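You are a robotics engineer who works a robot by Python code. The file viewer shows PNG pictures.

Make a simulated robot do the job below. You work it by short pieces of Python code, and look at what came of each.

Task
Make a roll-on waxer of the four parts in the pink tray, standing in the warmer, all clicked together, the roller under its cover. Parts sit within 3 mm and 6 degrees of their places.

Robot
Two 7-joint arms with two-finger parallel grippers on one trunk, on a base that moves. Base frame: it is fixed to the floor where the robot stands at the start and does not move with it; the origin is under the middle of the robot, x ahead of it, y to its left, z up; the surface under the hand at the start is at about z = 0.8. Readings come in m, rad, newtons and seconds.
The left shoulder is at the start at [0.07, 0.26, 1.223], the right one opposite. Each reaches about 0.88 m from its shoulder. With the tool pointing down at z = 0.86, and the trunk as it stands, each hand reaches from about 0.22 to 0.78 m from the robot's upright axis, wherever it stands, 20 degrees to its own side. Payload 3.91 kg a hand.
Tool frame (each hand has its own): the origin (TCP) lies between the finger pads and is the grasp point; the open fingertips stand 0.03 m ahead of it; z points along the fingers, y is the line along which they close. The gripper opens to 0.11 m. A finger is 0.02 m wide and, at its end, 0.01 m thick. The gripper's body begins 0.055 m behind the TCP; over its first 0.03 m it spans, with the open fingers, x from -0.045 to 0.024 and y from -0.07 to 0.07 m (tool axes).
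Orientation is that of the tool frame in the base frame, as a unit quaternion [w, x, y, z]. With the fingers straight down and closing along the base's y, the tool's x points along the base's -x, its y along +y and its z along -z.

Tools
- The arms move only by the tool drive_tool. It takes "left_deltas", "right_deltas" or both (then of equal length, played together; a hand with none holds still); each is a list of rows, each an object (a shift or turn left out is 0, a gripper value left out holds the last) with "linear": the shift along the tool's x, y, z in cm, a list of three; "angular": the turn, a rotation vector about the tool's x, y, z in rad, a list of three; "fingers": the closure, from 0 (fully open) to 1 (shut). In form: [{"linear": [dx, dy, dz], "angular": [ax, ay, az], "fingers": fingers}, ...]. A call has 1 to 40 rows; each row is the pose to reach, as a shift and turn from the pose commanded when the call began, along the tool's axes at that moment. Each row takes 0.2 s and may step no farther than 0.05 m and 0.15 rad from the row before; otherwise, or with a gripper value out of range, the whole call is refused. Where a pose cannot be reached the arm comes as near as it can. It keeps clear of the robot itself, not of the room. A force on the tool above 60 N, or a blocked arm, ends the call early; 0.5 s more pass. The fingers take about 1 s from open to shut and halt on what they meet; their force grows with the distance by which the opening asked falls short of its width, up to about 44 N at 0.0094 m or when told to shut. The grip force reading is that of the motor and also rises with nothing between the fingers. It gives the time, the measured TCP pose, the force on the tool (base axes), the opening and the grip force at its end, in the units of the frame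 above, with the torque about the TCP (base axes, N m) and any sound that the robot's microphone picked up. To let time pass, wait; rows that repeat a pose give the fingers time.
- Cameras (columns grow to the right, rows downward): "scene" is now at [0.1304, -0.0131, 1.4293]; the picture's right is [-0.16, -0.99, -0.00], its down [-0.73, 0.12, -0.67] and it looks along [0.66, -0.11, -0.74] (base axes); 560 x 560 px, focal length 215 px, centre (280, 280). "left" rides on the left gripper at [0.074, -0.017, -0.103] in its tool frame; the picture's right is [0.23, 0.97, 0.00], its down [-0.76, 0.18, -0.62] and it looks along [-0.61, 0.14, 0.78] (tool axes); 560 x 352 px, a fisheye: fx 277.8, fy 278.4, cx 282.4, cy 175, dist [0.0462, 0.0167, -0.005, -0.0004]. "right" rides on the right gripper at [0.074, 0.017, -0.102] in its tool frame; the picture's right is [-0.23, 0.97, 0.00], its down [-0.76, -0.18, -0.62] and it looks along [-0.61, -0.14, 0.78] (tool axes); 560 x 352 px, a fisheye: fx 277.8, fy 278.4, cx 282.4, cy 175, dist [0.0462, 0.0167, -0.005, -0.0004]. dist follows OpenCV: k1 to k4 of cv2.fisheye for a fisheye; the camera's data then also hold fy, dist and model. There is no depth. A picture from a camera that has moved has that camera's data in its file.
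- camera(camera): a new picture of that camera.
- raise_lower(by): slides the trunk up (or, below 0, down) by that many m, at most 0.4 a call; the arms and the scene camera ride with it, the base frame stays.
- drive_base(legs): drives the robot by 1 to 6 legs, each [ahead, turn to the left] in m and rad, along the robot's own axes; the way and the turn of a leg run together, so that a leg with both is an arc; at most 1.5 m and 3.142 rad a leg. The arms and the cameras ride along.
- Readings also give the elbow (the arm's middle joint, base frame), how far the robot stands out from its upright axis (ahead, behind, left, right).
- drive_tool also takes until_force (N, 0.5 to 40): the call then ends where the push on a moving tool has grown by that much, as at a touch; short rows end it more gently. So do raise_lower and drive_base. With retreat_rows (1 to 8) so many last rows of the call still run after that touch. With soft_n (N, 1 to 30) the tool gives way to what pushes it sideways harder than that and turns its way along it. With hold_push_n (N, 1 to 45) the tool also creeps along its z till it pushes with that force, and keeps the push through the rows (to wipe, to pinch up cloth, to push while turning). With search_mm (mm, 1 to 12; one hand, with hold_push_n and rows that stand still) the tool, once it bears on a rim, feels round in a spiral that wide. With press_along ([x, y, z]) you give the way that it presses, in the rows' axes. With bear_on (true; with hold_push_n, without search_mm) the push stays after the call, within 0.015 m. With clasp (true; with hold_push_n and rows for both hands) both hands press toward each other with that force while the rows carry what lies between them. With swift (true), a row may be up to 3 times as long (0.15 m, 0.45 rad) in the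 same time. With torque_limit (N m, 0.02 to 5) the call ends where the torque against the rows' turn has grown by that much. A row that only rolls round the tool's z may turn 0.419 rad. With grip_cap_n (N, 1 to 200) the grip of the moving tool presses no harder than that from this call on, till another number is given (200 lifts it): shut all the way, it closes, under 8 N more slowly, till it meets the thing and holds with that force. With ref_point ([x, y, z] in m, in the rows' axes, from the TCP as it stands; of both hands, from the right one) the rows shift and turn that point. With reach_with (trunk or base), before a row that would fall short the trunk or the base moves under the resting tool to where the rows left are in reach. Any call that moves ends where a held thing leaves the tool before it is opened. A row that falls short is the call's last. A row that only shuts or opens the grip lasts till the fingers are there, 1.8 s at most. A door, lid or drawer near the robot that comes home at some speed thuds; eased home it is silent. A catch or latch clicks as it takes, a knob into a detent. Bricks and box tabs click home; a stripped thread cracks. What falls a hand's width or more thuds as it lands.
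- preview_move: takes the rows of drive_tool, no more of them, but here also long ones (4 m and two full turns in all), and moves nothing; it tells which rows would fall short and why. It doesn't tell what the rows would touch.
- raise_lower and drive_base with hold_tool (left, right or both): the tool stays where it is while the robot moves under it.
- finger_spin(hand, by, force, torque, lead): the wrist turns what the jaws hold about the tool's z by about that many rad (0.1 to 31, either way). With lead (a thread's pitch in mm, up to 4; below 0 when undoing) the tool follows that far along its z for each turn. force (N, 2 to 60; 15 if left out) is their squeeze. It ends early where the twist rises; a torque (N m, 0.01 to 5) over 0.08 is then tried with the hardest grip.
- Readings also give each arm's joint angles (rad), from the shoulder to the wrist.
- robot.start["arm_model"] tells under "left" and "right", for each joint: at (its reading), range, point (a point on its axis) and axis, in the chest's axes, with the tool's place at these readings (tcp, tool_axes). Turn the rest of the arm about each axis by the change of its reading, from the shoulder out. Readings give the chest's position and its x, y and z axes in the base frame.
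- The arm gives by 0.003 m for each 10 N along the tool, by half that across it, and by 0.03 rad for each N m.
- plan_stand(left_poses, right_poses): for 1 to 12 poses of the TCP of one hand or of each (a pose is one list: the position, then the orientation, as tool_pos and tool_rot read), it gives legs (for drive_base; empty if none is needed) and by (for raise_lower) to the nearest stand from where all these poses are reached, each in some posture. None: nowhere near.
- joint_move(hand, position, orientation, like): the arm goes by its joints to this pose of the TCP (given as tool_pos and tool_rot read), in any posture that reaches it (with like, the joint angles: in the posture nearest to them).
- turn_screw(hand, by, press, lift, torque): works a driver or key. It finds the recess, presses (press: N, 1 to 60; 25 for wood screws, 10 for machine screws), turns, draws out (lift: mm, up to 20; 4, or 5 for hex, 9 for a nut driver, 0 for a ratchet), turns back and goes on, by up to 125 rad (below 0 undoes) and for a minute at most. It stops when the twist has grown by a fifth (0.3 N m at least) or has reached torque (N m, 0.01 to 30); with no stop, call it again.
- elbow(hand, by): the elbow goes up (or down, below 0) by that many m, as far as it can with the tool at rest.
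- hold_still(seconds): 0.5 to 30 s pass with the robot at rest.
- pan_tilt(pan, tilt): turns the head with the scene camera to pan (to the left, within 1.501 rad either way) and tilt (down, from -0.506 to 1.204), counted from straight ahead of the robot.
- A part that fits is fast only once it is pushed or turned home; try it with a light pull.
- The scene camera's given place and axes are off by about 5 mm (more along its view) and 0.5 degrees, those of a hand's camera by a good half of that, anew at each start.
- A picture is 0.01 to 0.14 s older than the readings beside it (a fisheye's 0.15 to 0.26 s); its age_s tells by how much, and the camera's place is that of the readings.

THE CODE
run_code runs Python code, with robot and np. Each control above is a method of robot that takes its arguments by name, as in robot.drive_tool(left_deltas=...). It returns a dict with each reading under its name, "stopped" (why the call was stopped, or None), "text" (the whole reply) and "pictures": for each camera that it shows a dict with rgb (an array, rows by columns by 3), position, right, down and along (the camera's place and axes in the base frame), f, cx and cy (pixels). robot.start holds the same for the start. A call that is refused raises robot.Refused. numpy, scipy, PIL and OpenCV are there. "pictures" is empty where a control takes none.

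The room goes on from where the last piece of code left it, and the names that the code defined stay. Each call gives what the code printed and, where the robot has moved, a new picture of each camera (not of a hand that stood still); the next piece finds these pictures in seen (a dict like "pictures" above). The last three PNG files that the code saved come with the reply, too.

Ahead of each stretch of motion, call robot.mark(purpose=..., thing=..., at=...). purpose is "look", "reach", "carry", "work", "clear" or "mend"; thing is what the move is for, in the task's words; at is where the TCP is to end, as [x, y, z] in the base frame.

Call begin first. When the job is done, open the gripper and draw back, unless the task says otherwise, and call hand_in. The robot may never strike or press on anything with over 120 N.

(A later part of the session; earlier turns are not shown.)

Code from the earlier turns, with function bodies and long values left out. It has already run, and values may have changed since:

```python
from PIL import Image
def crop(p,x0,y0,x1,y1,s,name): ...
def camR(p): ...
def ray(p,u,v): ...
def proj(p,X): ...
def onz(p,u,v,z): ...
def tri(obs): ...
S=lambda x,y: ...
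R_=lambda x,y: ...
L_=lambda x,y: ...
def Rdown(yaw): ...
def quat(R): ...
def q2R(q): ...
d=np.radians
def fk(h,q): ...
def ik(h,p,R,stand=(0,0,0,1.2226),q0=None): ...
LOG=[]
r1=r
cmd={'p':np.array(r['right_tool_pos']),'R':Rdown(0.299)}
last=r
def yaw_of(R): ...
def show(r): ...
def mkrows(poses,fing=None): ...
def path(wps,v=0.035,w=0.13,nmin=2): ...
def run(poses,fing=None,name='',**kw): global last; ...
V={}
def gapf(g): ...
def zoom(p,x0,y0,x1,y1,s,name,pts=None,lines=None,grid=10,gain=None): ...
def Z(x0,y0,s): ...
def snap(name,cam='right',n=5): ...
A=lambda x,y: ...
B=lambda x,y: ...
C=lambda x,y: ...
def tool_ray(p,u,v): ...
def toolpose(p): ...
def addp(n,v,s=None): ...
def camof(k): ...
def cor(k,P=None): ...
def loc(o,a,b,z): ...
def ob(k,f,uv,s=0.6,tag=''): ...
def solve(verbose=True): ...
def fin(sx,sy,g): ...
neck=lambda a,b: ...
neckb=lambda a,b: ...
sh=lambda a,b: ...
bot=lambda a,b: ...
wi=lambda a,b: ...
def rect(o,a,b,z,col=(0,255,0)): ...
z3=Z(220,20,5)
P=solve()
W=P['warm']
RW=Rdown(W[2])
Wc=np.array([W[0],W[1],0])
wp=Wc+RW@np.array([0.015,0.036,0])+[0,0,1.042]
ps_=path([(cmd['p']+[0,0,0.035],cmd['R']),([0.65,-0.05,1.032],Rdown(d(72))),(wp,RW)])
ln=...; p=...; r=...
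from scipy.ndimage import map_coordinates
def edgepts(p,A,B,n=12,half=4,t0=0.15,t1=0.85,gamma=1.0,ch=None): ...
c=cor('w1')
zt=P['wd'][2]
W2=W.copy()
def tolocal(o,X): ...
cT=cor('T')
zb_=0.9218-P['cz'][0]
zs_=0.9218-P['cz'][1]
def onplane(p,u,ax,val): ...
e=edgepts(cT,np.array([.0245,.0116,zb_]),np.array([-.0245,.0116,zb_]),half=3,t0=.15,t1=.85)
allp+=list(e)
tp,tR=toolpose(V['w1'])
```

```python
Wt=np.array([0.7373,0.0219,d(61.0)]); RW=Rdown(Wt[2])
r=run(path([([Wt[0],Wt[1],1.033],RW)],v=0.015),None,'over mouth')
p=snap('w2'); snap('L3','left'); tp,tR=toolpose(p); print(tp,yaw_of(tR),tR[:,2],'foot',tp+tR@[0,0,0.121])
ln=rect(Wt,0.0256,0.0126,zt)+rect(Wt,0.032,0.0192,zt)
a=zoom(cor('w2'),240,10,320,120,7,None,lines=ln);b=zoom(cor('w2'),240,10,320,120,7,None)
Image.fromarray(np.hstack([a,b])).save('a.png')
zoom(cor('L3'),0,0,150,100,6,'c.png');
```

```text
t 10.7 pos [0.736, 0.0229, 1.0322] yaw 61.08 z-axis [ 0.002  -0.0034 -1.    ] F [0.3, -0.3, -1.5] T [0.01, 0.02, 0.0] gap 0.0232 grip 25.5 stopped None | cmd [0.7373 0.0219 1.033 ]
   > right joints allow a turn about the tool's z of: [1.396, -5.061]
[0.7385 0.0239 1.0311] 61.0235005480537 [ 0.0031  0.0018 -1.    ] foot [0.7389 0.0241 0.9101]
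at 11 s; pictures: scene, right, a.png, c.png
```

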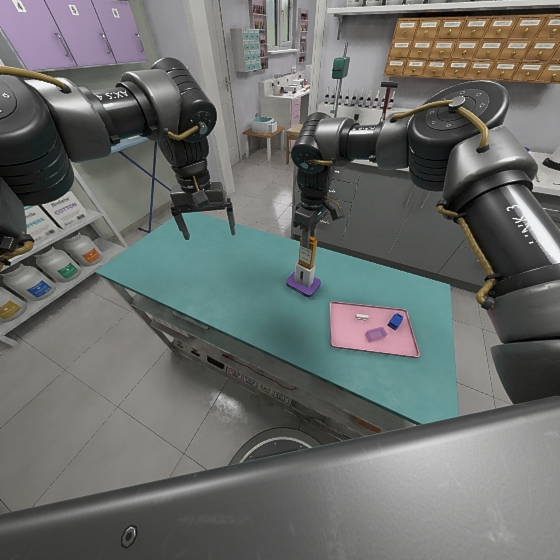

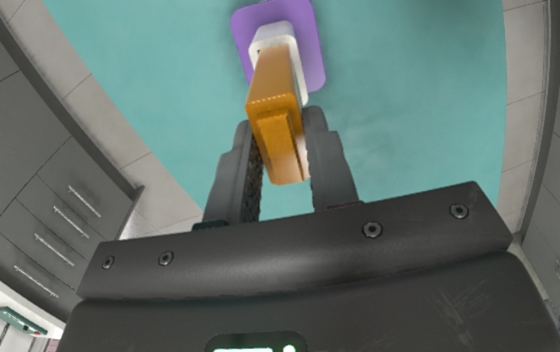

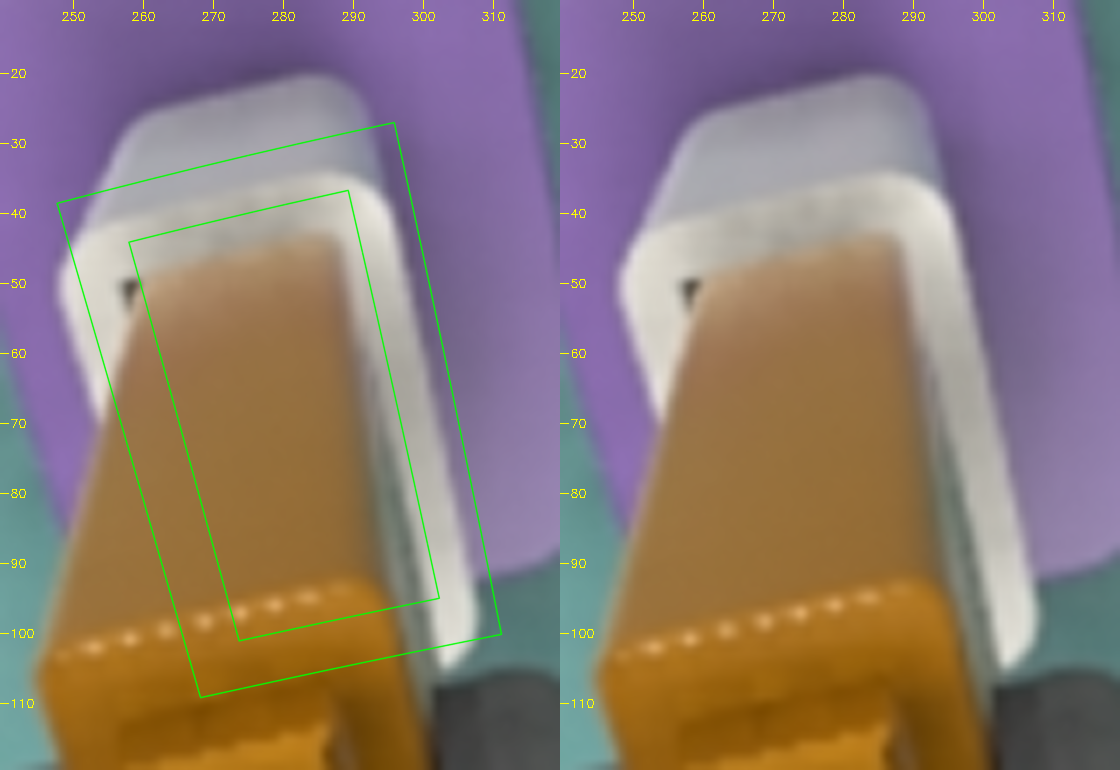

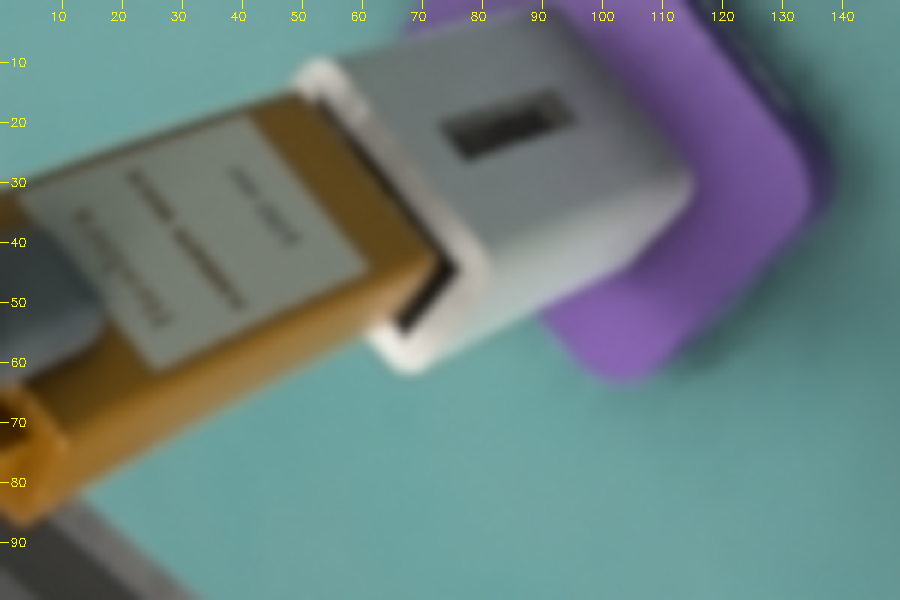

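```python
def Tview(k):
    c=cor('T'); c['rgb']=V[k]['rgb']; return c
cT=Tview('w2'); allp=[]
for zr in (0.123,0.126,0.129):
    out=[]
    for A_,B_,ax,t0,t1 in [([.031,-.018],[.031,.018],0,.25,.75),([.031,.018],[-.031,.018],1,.15,.85),([.031,-.0195],[-.031,-.0195],1,.12,.33)]:
        e=edgepts(cT,np.array(A_+[zr]),np.array(B_+[zr]),half=3,t0=t0,t1=t1); allp+=list(e)
        X=np.array([onplane(cT,u,2,zr) for u in e])*1000; out.append((X[:,ax].mean().round(2),np.degrees(np.polyfit(X[:,1-ax],X[:,ax],1)[0]).round(2)))
    print(zr,out,onplane(cT,(256.5,49.5),2,zr))
zoom(cT,240,10,320,120,7,'a.png',pts=allp)
rr=robot.camera(camera='right'); print(rr['text']); print({a:b for a,b in rr['pictures']['right'].items() if a!='rgb'})
for k in ['c1','c2','c3','c4','w1','w2']:
    pp,RR=fk('right',V[k]['q']); Rb=np.array(r1['chest axes']).T
    tp,tR=toolpose(V[k]); print(k,'fk',(Rb@pp+r1['chest position']-V[k]['cp'])*1000,(Rb@RR)[:,2],'cam',(tp-V[k]['cp'])*1000,tR[:,2],'read',(V[k]['tp']-V[k]['cp'])*1000,V[k]['tR'][:,2])
for n,r_,c_ in LOG: print(n,r_['chest position'],r_['chest axes'][2],r_['robot x, y, heading'],r_['left_tool_pos'])
for k in ['L1','L2','L3']: print(V[k]['position'],V[k]['along'])
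```

```text
0.123 [(np.float64(31.35), np.float64(-0.31)), (np.float64(17.17), np.float64(-0.02)), (np.float64(-20.96), np.float64(-7.57))] [ 0.0245 -0.0144  0.123 ]
0.126 [(np.float64(30.83), np.float64(-0.4)), (np.float64(17.19), np.float64(-0.07)), (np.float64(-21.49), np.float64(-3.9))] [ 0.0239 -0.0148  0.126 ]
0.129 [(np.float64(30.32), np.float64(-0.5)), (np.float64(17.2), np.float64(-0.02)), (np.float64(-21.67), np.float64(-3.97))] [ 0.0232 -0.0152  0.129 ]
taken
{'position': array([ 0.6875, -0.0326,  1.1331]), 'right': array([-0.7417,  0.6707, -0.0026]), 'down': array([0.5226, 0.5802, 0.6248]), 'along': array([ 0.4205,  0.4621, -0.7808]), 'f': 277.8, 'cx': 282.4, 'cy': 175.0, 'fy': 278.4, 'dist': array([ 0.0462,  0.0167, -0.005 , -0.0004]), 'model': 'fisheye', 'age_s': 0.172}
c1 fk [ 0.1271 -0.0939 -0.5724] [ 0.0014 -0.0018 -1.    ] cam [1.3283 0.6924 0.3929] [ 0.0028  0.001  -1.    ] read [ 1.1  0.7 -0.9] [ 0.0027 -0.0007 -1.    ]
c2 fk [ 0.5831 -0.6194 -1.5575] [-0.0038 -0.0066 -1.    ] cam [ 1.3647  0.0909 -1.4883] [-0.0032 -0.0043 -1.    ] read [ 0.8 -0.8 -1.3] [-0.0032 -0.0054 -1.    ]
c3 fk [-0.9938 -1.1139  0.8594] [-0.0043 -0.0002 -1.    ] cam [ 0.4307 -0.3476  0.7953] [-0.0045  0.0016 -1.    ] read [-0.5 -1.2  0.9] [-0.0042  0.0017 -1.    ]
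c4 fk [-0.0843 -0.5625  0.9579] [-0.0028 -0.0006 -1.    ] cam [ 0.7409 -0.3228  0.2903] [-0.0053  0.0018 -1.    ] read [-0.2 -1.2  0.5] [-0.0042  0.0017 -1.    ]
w1 fk [-1.9663  1.0217  0.3397] [ 0.0048  0.0002 -1.    ] cam [-0.7272  0.7828 -0.6405] [ 0.0022  0.0009 -1.    ] read [-1.4407  0.6977 -0.1   ] [ 0.0034  0.002  -1.    ]
w2 fk [-2.4035  0.1503 -0.9778] [ 0.002  -0.0007 -1.    ] cam [ 1.2268  1.962  -1.9414] [ 0.0031  0.0018 -1.    ] read [-1.3  1.  -0.8] [ 0.002  -0.0034 -1.    ]
to cart 1 [0.0685, 0.0095, 1.2237] [0.0002, 0.0, 1.0] [0.0687, 0.0095, 0.296] [0.6377, 0.2855, 1.1104]
to cart 2 [0.0685, 0.0092, 1.2237] [0.0002, -0.0003, 1.0] [0.0687, 0.0095, 0.296] [0.6378, 0.2851, 1.1105]
to cart 3 [0.0685, 0.0095, 1.2236] [0.0001, 0.0, 1.0] [0.0687, 0.0095, 0.296] [0.6377, 0.2855, 1.1105]
grip cart [0.0685, 0.0094, 1.2236] [0.0001, 0.0, 1.0] [0.0687, 0.0095, 0.296] [0.6377, 0.2854, 1.1104]
carry cart [0.0685, 0.0091, 1.2238] [0.0002, -0.0003, 1.0] [0.0687, 0.0095, 0.296] [0.6378, 0.2852, 1.1105]
over mouth [0.0689, 0.0097, 1.2238] [0.0005, 0.0002, 1.0] [0.0687, 0.0095, 0.296] [0.6377, 0.2864, 1.1107]
[0.5726 0.2482 1.214 ] [ 0.5389  0.314  -0.7817]
[0.5726 0.2479 1.2141] [ 0.5389  0.3141 -0.7816]
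[0.5729 0.2484 1.2138] [ 0.5387  0.314  -0.7818]
at 11 s; pictures: a.png
```

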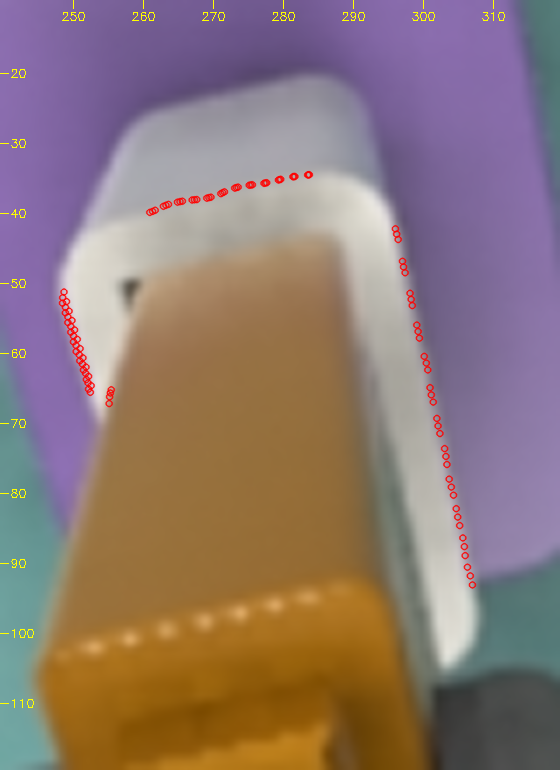

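```python
p0=cmd['p']+cmd['R']@np.array([-0.0014,-0.0020,0])
poses=[(p0+[0,0,-z],cmd['R']) for z in (0.001,0.003,0.006,0.009,0.013,0.017)]
r=run(poses,None,'insert 1',until_force=4)
p=snap('w3'); snap('L4','left')
a=zoom(cor('w3'),240,10,320,120,6,None);b=zoom(cor('L4'),20,0,120,110,6,None)
Image.fromarray(np.hstack([a,b])).save('a.png')
```

```text
t 12.5 pos [0.7378, 0.0231, 1.0159] yaw 61.08 z-axis [-0.002   0.0034 -1.    ] F [-1.1, 1.1, -2.6] T [0.1, 0.15, -0.05] gap 0.0232 grip 25.7 stopped None | cmd [0.7397 0.0222 1.016 ]
   > right joints allow a turn about the tool's z of: [1.396, -5.061]
at 12 s; pictures: scene, right, a.png
```

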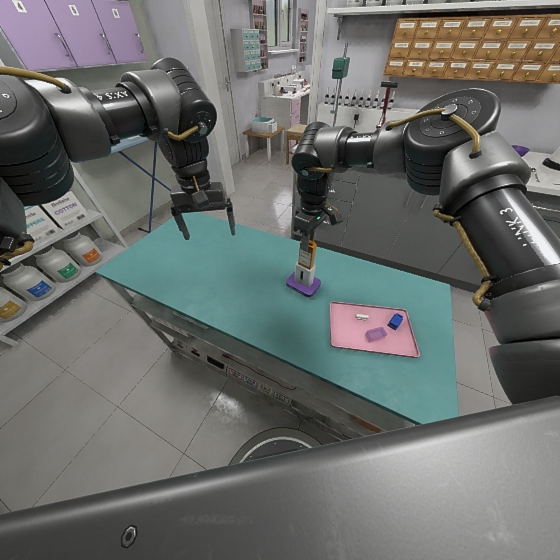

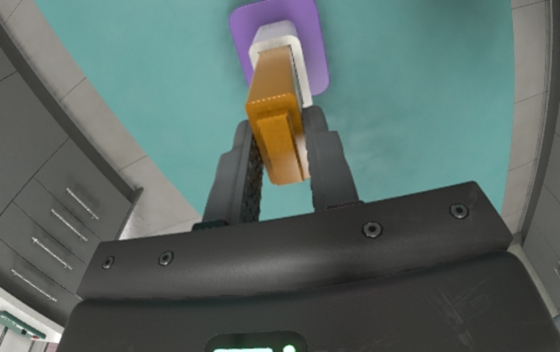

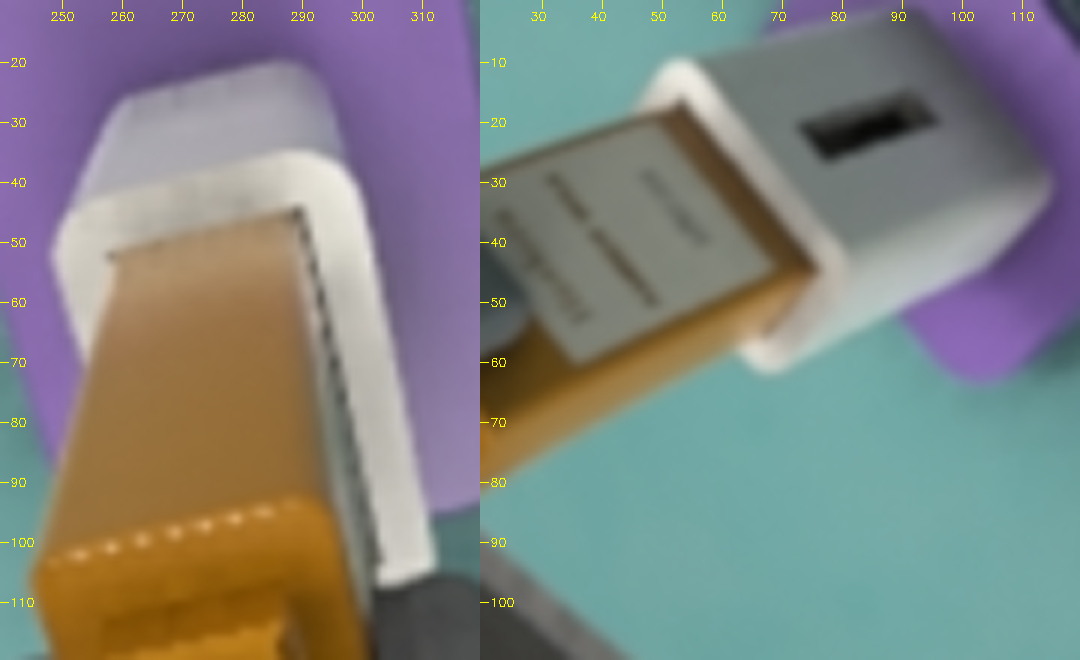

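```python
p0=cmd['p']+np.array([-0.0005,0.0003,0])
poses=[(np.array([p0[0],p0[1],z]),cmd['R']) for z in np.linspace(1.011,0.940,16)]
r=run(poses,None,'insert 2',until_force=6)
p=snap('w4'); snap('L5','left')
a=zoom(cor('w4'),220,20,350,210,4,None);b=zoom(cor('L5'),0,0,130,95,8,None)
Image.fromarray(np.hstack([a,b])).save('a.png')
```

```text
t 16.2 pos [0.7376, 0.0232, 0.9484] yaw 60.93 z-axis [ 0.  0. -1.] F [-0.9, 0.6, 0.4] T [0.12, 0.09, -0.02] gap 0.0232 grip 25.2 stopped stopped in row 16 (right hand): the force on the tool changed by as much as was asked; the commanded pose now lies on the row's line, as far along as the tool got | cmd [0.7376 0.0232 0.9484]
   > right joints allow a turn about the tool's z of: [1.396, -5.061]
   > stopped in row 16 (right hand): the force on the tool changed by as much as was asked; the commanded pose now lies on the row's line, as far along as the tool got
at 16 s; pictures: scene, right, a.png
```

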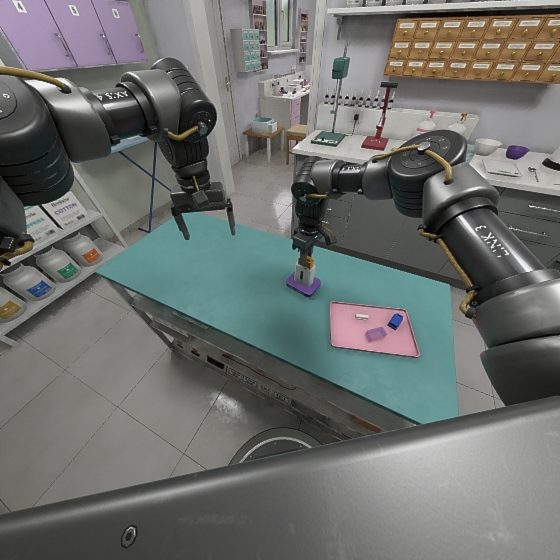

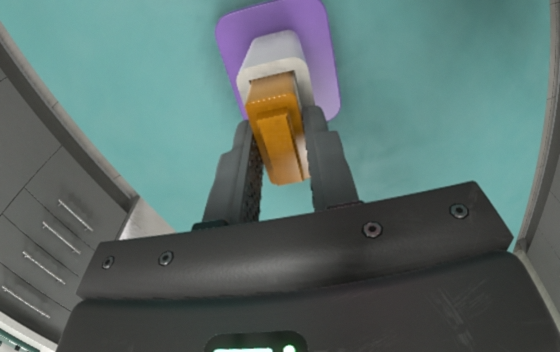

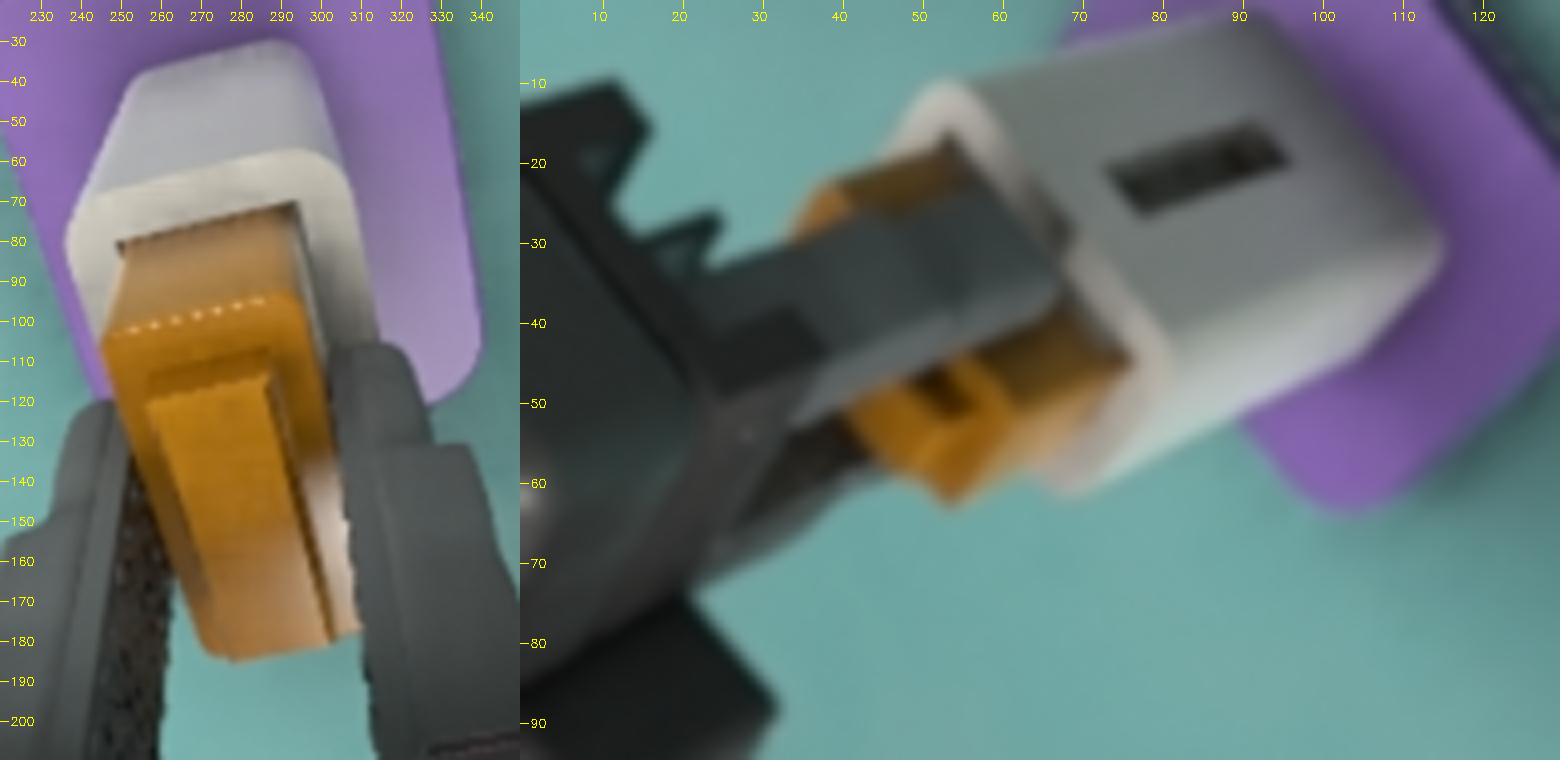

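```python
cmd['p']=np.array([p0[0],p0[1],0.9484])
def run(poses,fing=None,name='',**kw):
    global last
    pp=[cmd['p'].copy()]+[np.array(x[0],float) for x in poses]
    r=robot.drive_tool(right_deltas=mkrows(poses,fing),**kw)
    cmd['p'],cmd['R']=np.array(poses[-1][0],float),poses[-1][1]
    if r['stopped']:
        m=np.array(r['right_tool_pos']); a,b=pp[-2],pp[-1]; u=(b-a)/max(np.linalg.norm(b-a),1e-9); cmd['p']=a+u*((m-a)@u)
    elif 'hold_push_n' in kw or 'soft_n' in kw:
        cmd['p']=np.array(r['right_tool_pos'])
    last=r; LOG.append((name,r,dict(cmd))); show(r); return r
def down(dz,step=0.002):
    n=int(np.ceil(abs(dz)/step-1e-9)); return [(cmd['p']+[0,0,-dz*(i+1)/n],cmd['R']) for i in range(n)]
robot.mark(purpose="work",thing="wax cartridge",at=[0.739,0.0225,0.944])
r=run(down(0.012,0.002),1.0,'press cart',until_force=26,grip_cap_n=200)
p=snap('w5'); snap('L6','left')
a=zoom(cor('w5'),220,20,350,210,4,None);b=zoom(cor('L6'),0,0,130,95,8,None)
Image.fromarray(np.hstack([a,b])).save('a.png')
```

```text
t 17.6 pos [0.7372, 0.023, 0.9483] yaw 60.93 z-axis [ 0.0034  0.002  -1.    ] F [-0.2, 0.5, 20.3] T [-0.2, 0.24, 0.03] gap 0.0231 grip 43.0 stopped None | cmd [0.7392 0.0225 0.9364]
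   > right joints allow a turn about the tool's z of: [1.396, -5.061]
at 18 s; pictures: scene, a.png
```

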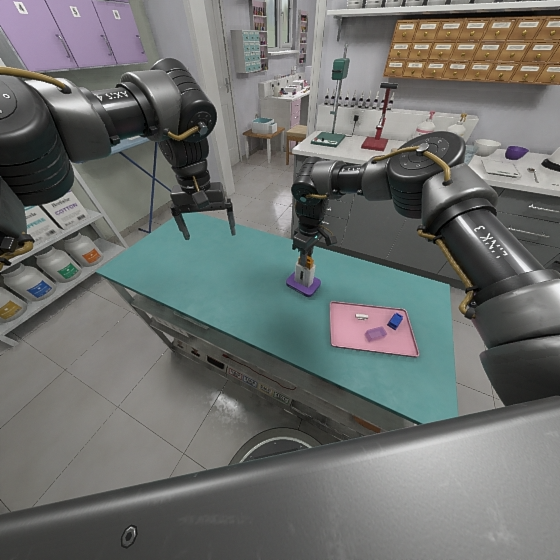

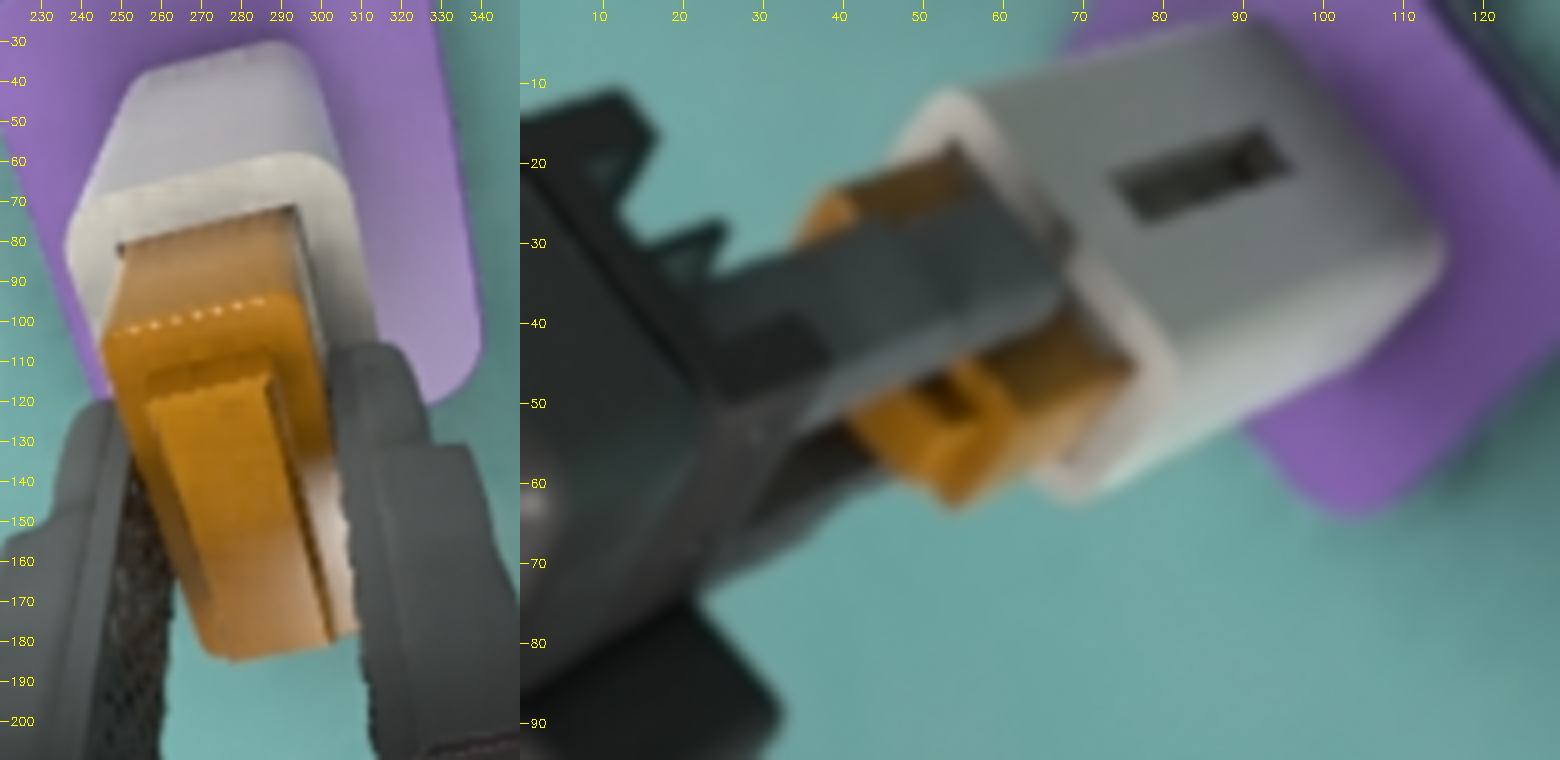

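```python
r=run(down(0.009,0.003),None,'press cart 2',until_force=18)
p=snap('w6')
a=zoom(cor('w5'),220,20,350,210,4,None);b=zoom(cor('w6'),220,20,350,210,4,None)
Image.fromarray(np.hstack([a,b])).save('a.png')
```

```text
t 19.1 pos [0.7378, 0.0234, 0.9482] yaw 60.93 z-axis [ 0.0076  0.0068 -0.9999] F [-4.9, -0.5, 2.4] T [0.05, 0.24, 0.01] gap 0.0231 grip 42.7 stopped stopped in row 3 (right hand): the force on the tool changed by as much as was asked; the commanded pose now lies on the row's line, as far along as the tool got | cmd [0.7392 0.0225 0.9482]
   > right joints allow a turn about the tool's z of: [1.396, -5.061]
   > stopped in row 3 (right hand): the force on the tool changed by as much as was asked; the commanded pose now lies on the row's line, as far along as the tool got
at 19 s; pictures: scene, a.png
```

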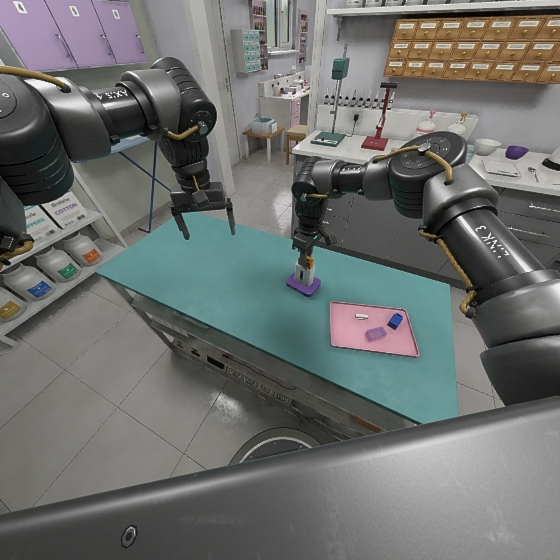

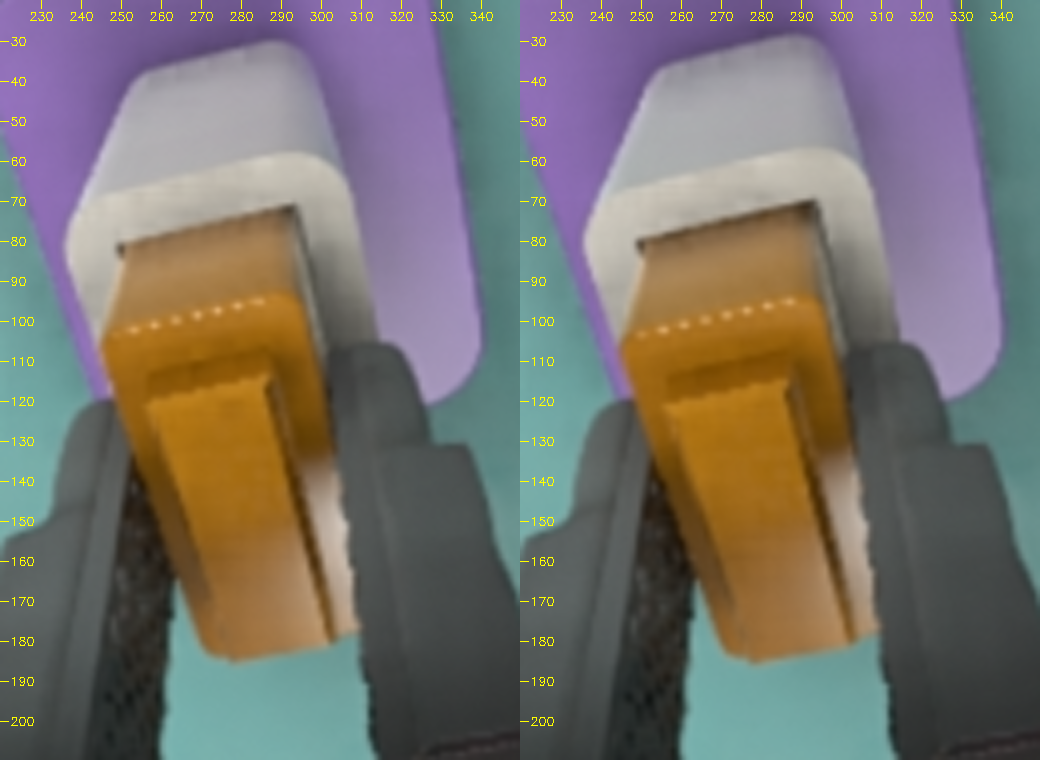

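```python
c=cor('R0')
zoom(c,310,10,425,105,10,'a.png')
zoom(cor('c1'),185,0,355,95,7,'b.png')
zoom(cor('S2'),350,305,410,350,18,'c.png');
```

```text
at 19 s; pictures: a.png, b.png, c.png
```

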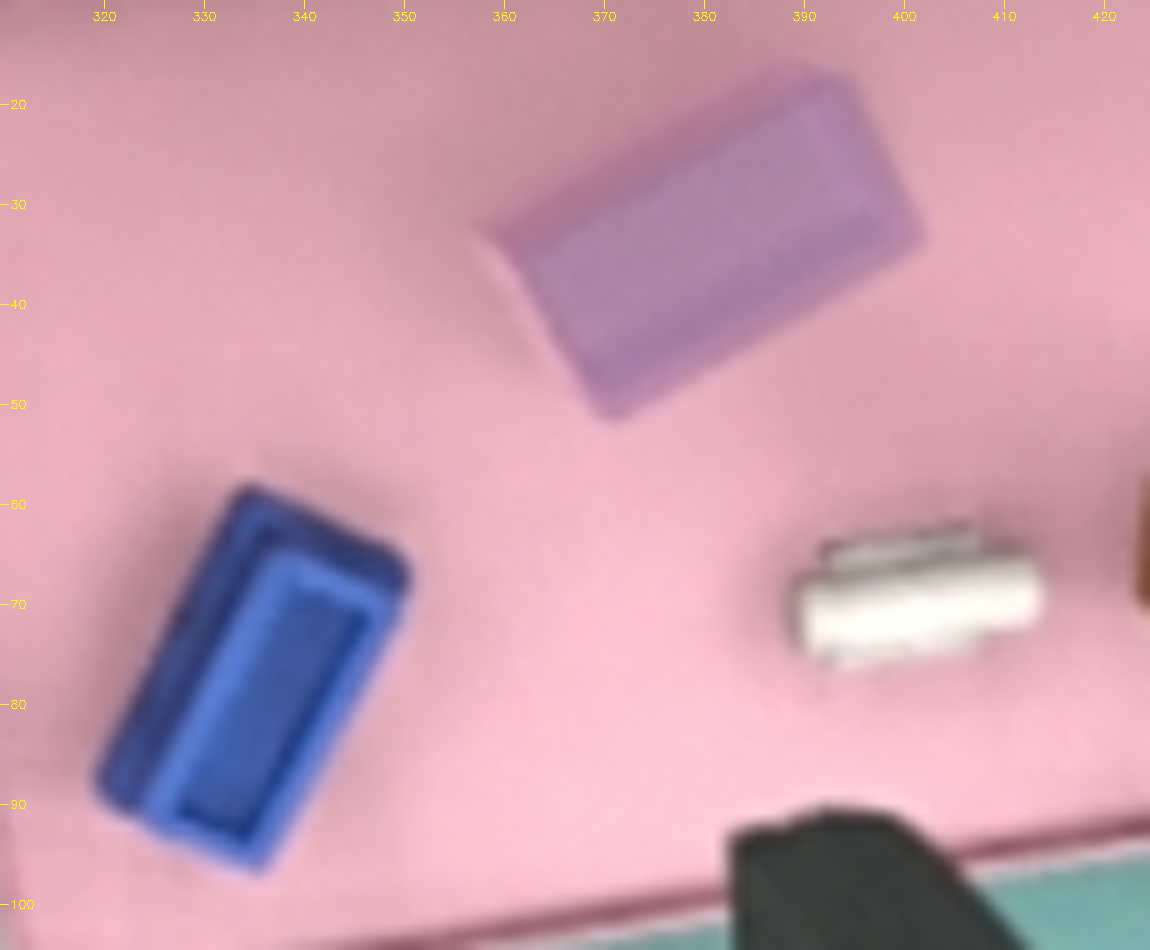

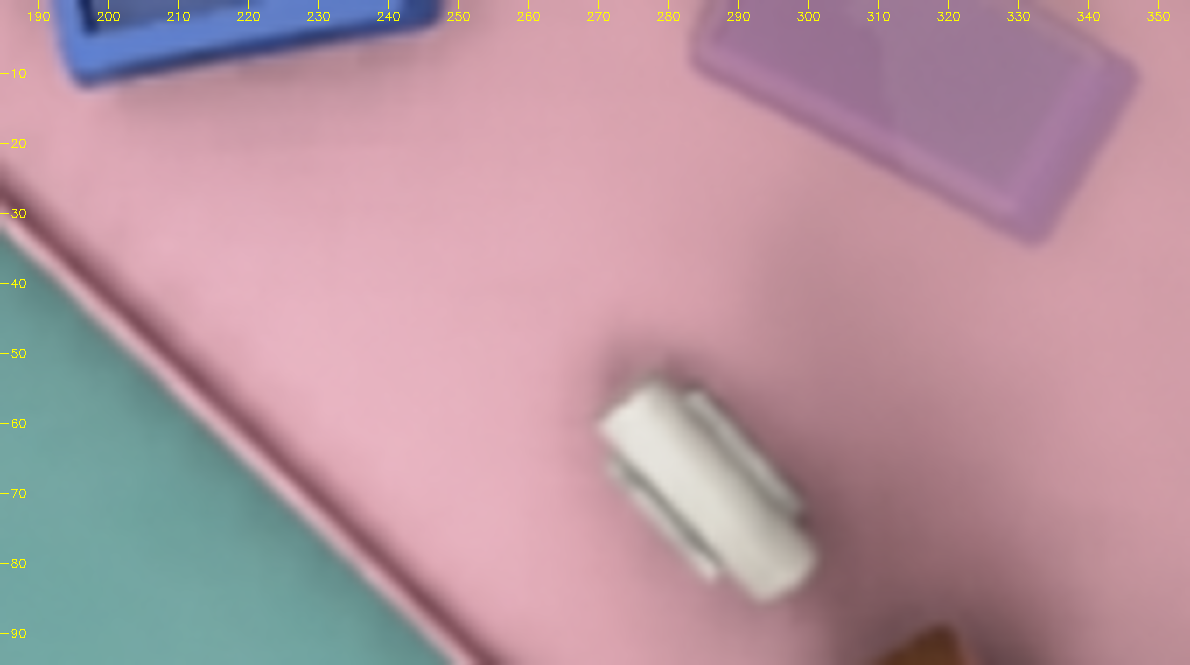

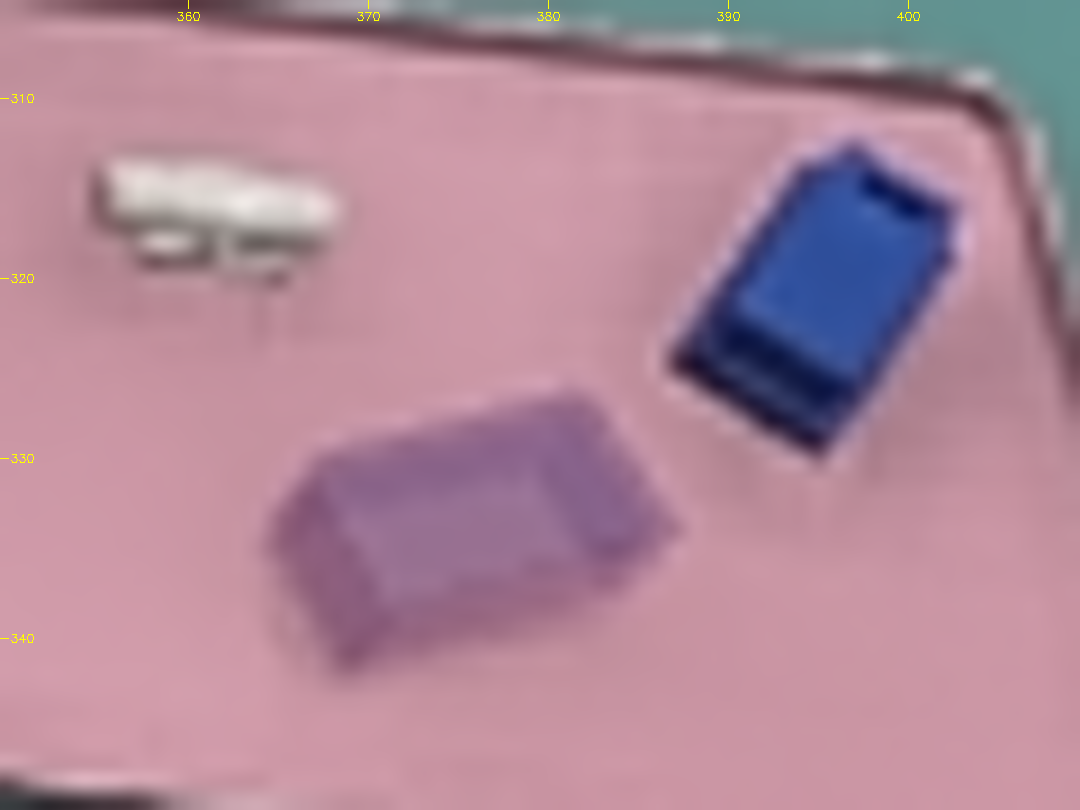

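```python
zq=Z(310,10,10); c=cor('R0')
H=np.array([onz(c,*zq(*x),0.822) for x in [(272,543),(405,597),(262,880),(138,825)]]); print(H,H.mean(0))
ax=(H[0]+H[1]-H[2]-H[3]); hy=np.arctan2(ax[1],ax[0]); print(np.degrees(hy))
Rl=np.array([onz(c,*zq(*x),0.809) for x in [(800,622),(1043,592)]]); print('roller',Rl,Rl.mean(0))
Cv=np.array([onz(c,*zq(*x),0.822) for x in [(505,262),(845,78),(932,236),(605,428)]]); print('cover',Cv,Cv.mean(0))
Hc=H.mean(0)
robot.mark(purpose="clear",thing="wax cartridge",at=[0.739,0.0225,0.99])
r=run([(cmd['p'],cmd['R'])],gapf(0.045),'release cart')
snap('w7'); snap('L7','left')
ps_=path([(cmd['p']+[0,0,0.04],cmd['R']),([0.69,-0.10,0.995],Rdown(d(90))),([Hc[0],Hc[1],0.895],Rdown(hy))],v=0.04)
print(len(ps_),robot.preview_move(right_deltas=mkrows(ps_))['text'])
robot.mark(purpose="reach",thing="roller head",at=[float(Hc[0]),float(Hc[1]),0.838])
r=run(ps_,None,'to head')
p=snap('h1'); snap('L8','left'); snap('S3','scene')
zoom(p,230,40,330,150,8,'a.png')
a=zoom(cor('w7'),220,20,350,210,4,None);b=zoom(cor('L8'),0,0,130,95,8,None)
Image.fromarray(np.hstack([a,b])).save('b.png')
```

```text
[[ 0.5827 -0.285   0.822 ]
 [ 0.5947 -0.2663  0.822 ]
 [ 0.6363 -0.2941  0.822 ]
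 [ 0.6232 -0.3119  0.822 ]] [ 0.6092 -0.2893  0.822 ]
146.35787414695864
roller [[ 0.614  -0.2007  0.809 ]
 [ 0.615  -0.1587  0.809 ]] [ 0.6145 -0.1797  0.809 ]
cover [[ 0.5469 -0.2453  0.822 ]
 [ 0.5271 -0.1921  0.822 ]
 [ 0.5518 -0.1805  0.822 ]
 [ 0.5738 -0.2332  0.822 ]] [ 0.5499 -0.2128  0.822 ]
t 20.3 pos [0.7397, 0.0238, 0.9489] yaw 60.93 z-axis [ 0.0059  0.0058 -1.    ] F [0.4, -0.5, -0.3] T [0.0, 0.01, 0.02] gap 0.0449 grip 0.1 stopped None | cmd [0.7392 0.0225 0.9482]
   > right joints allow a turn about the tool's z of: [1.396, -5.061]
17 every row is in reach
t 24.1 pos [0.6127, -0.2865, 0.8906] yaw 146.39 z-axis [ 0.0023  0.0077 -1.    ] F [-0.1, -0.2, -1.2] T [0.01, -0.03, -0.01] gap 0.0449 grip 0.0 stopped None | cmd [ 0.6092 -0.2893  0.895 ]
   > right joints allow a turn about the tool's z of: [2.793, -3.142]
at 24 s; pictures: scene, right, a.png, b.png
```

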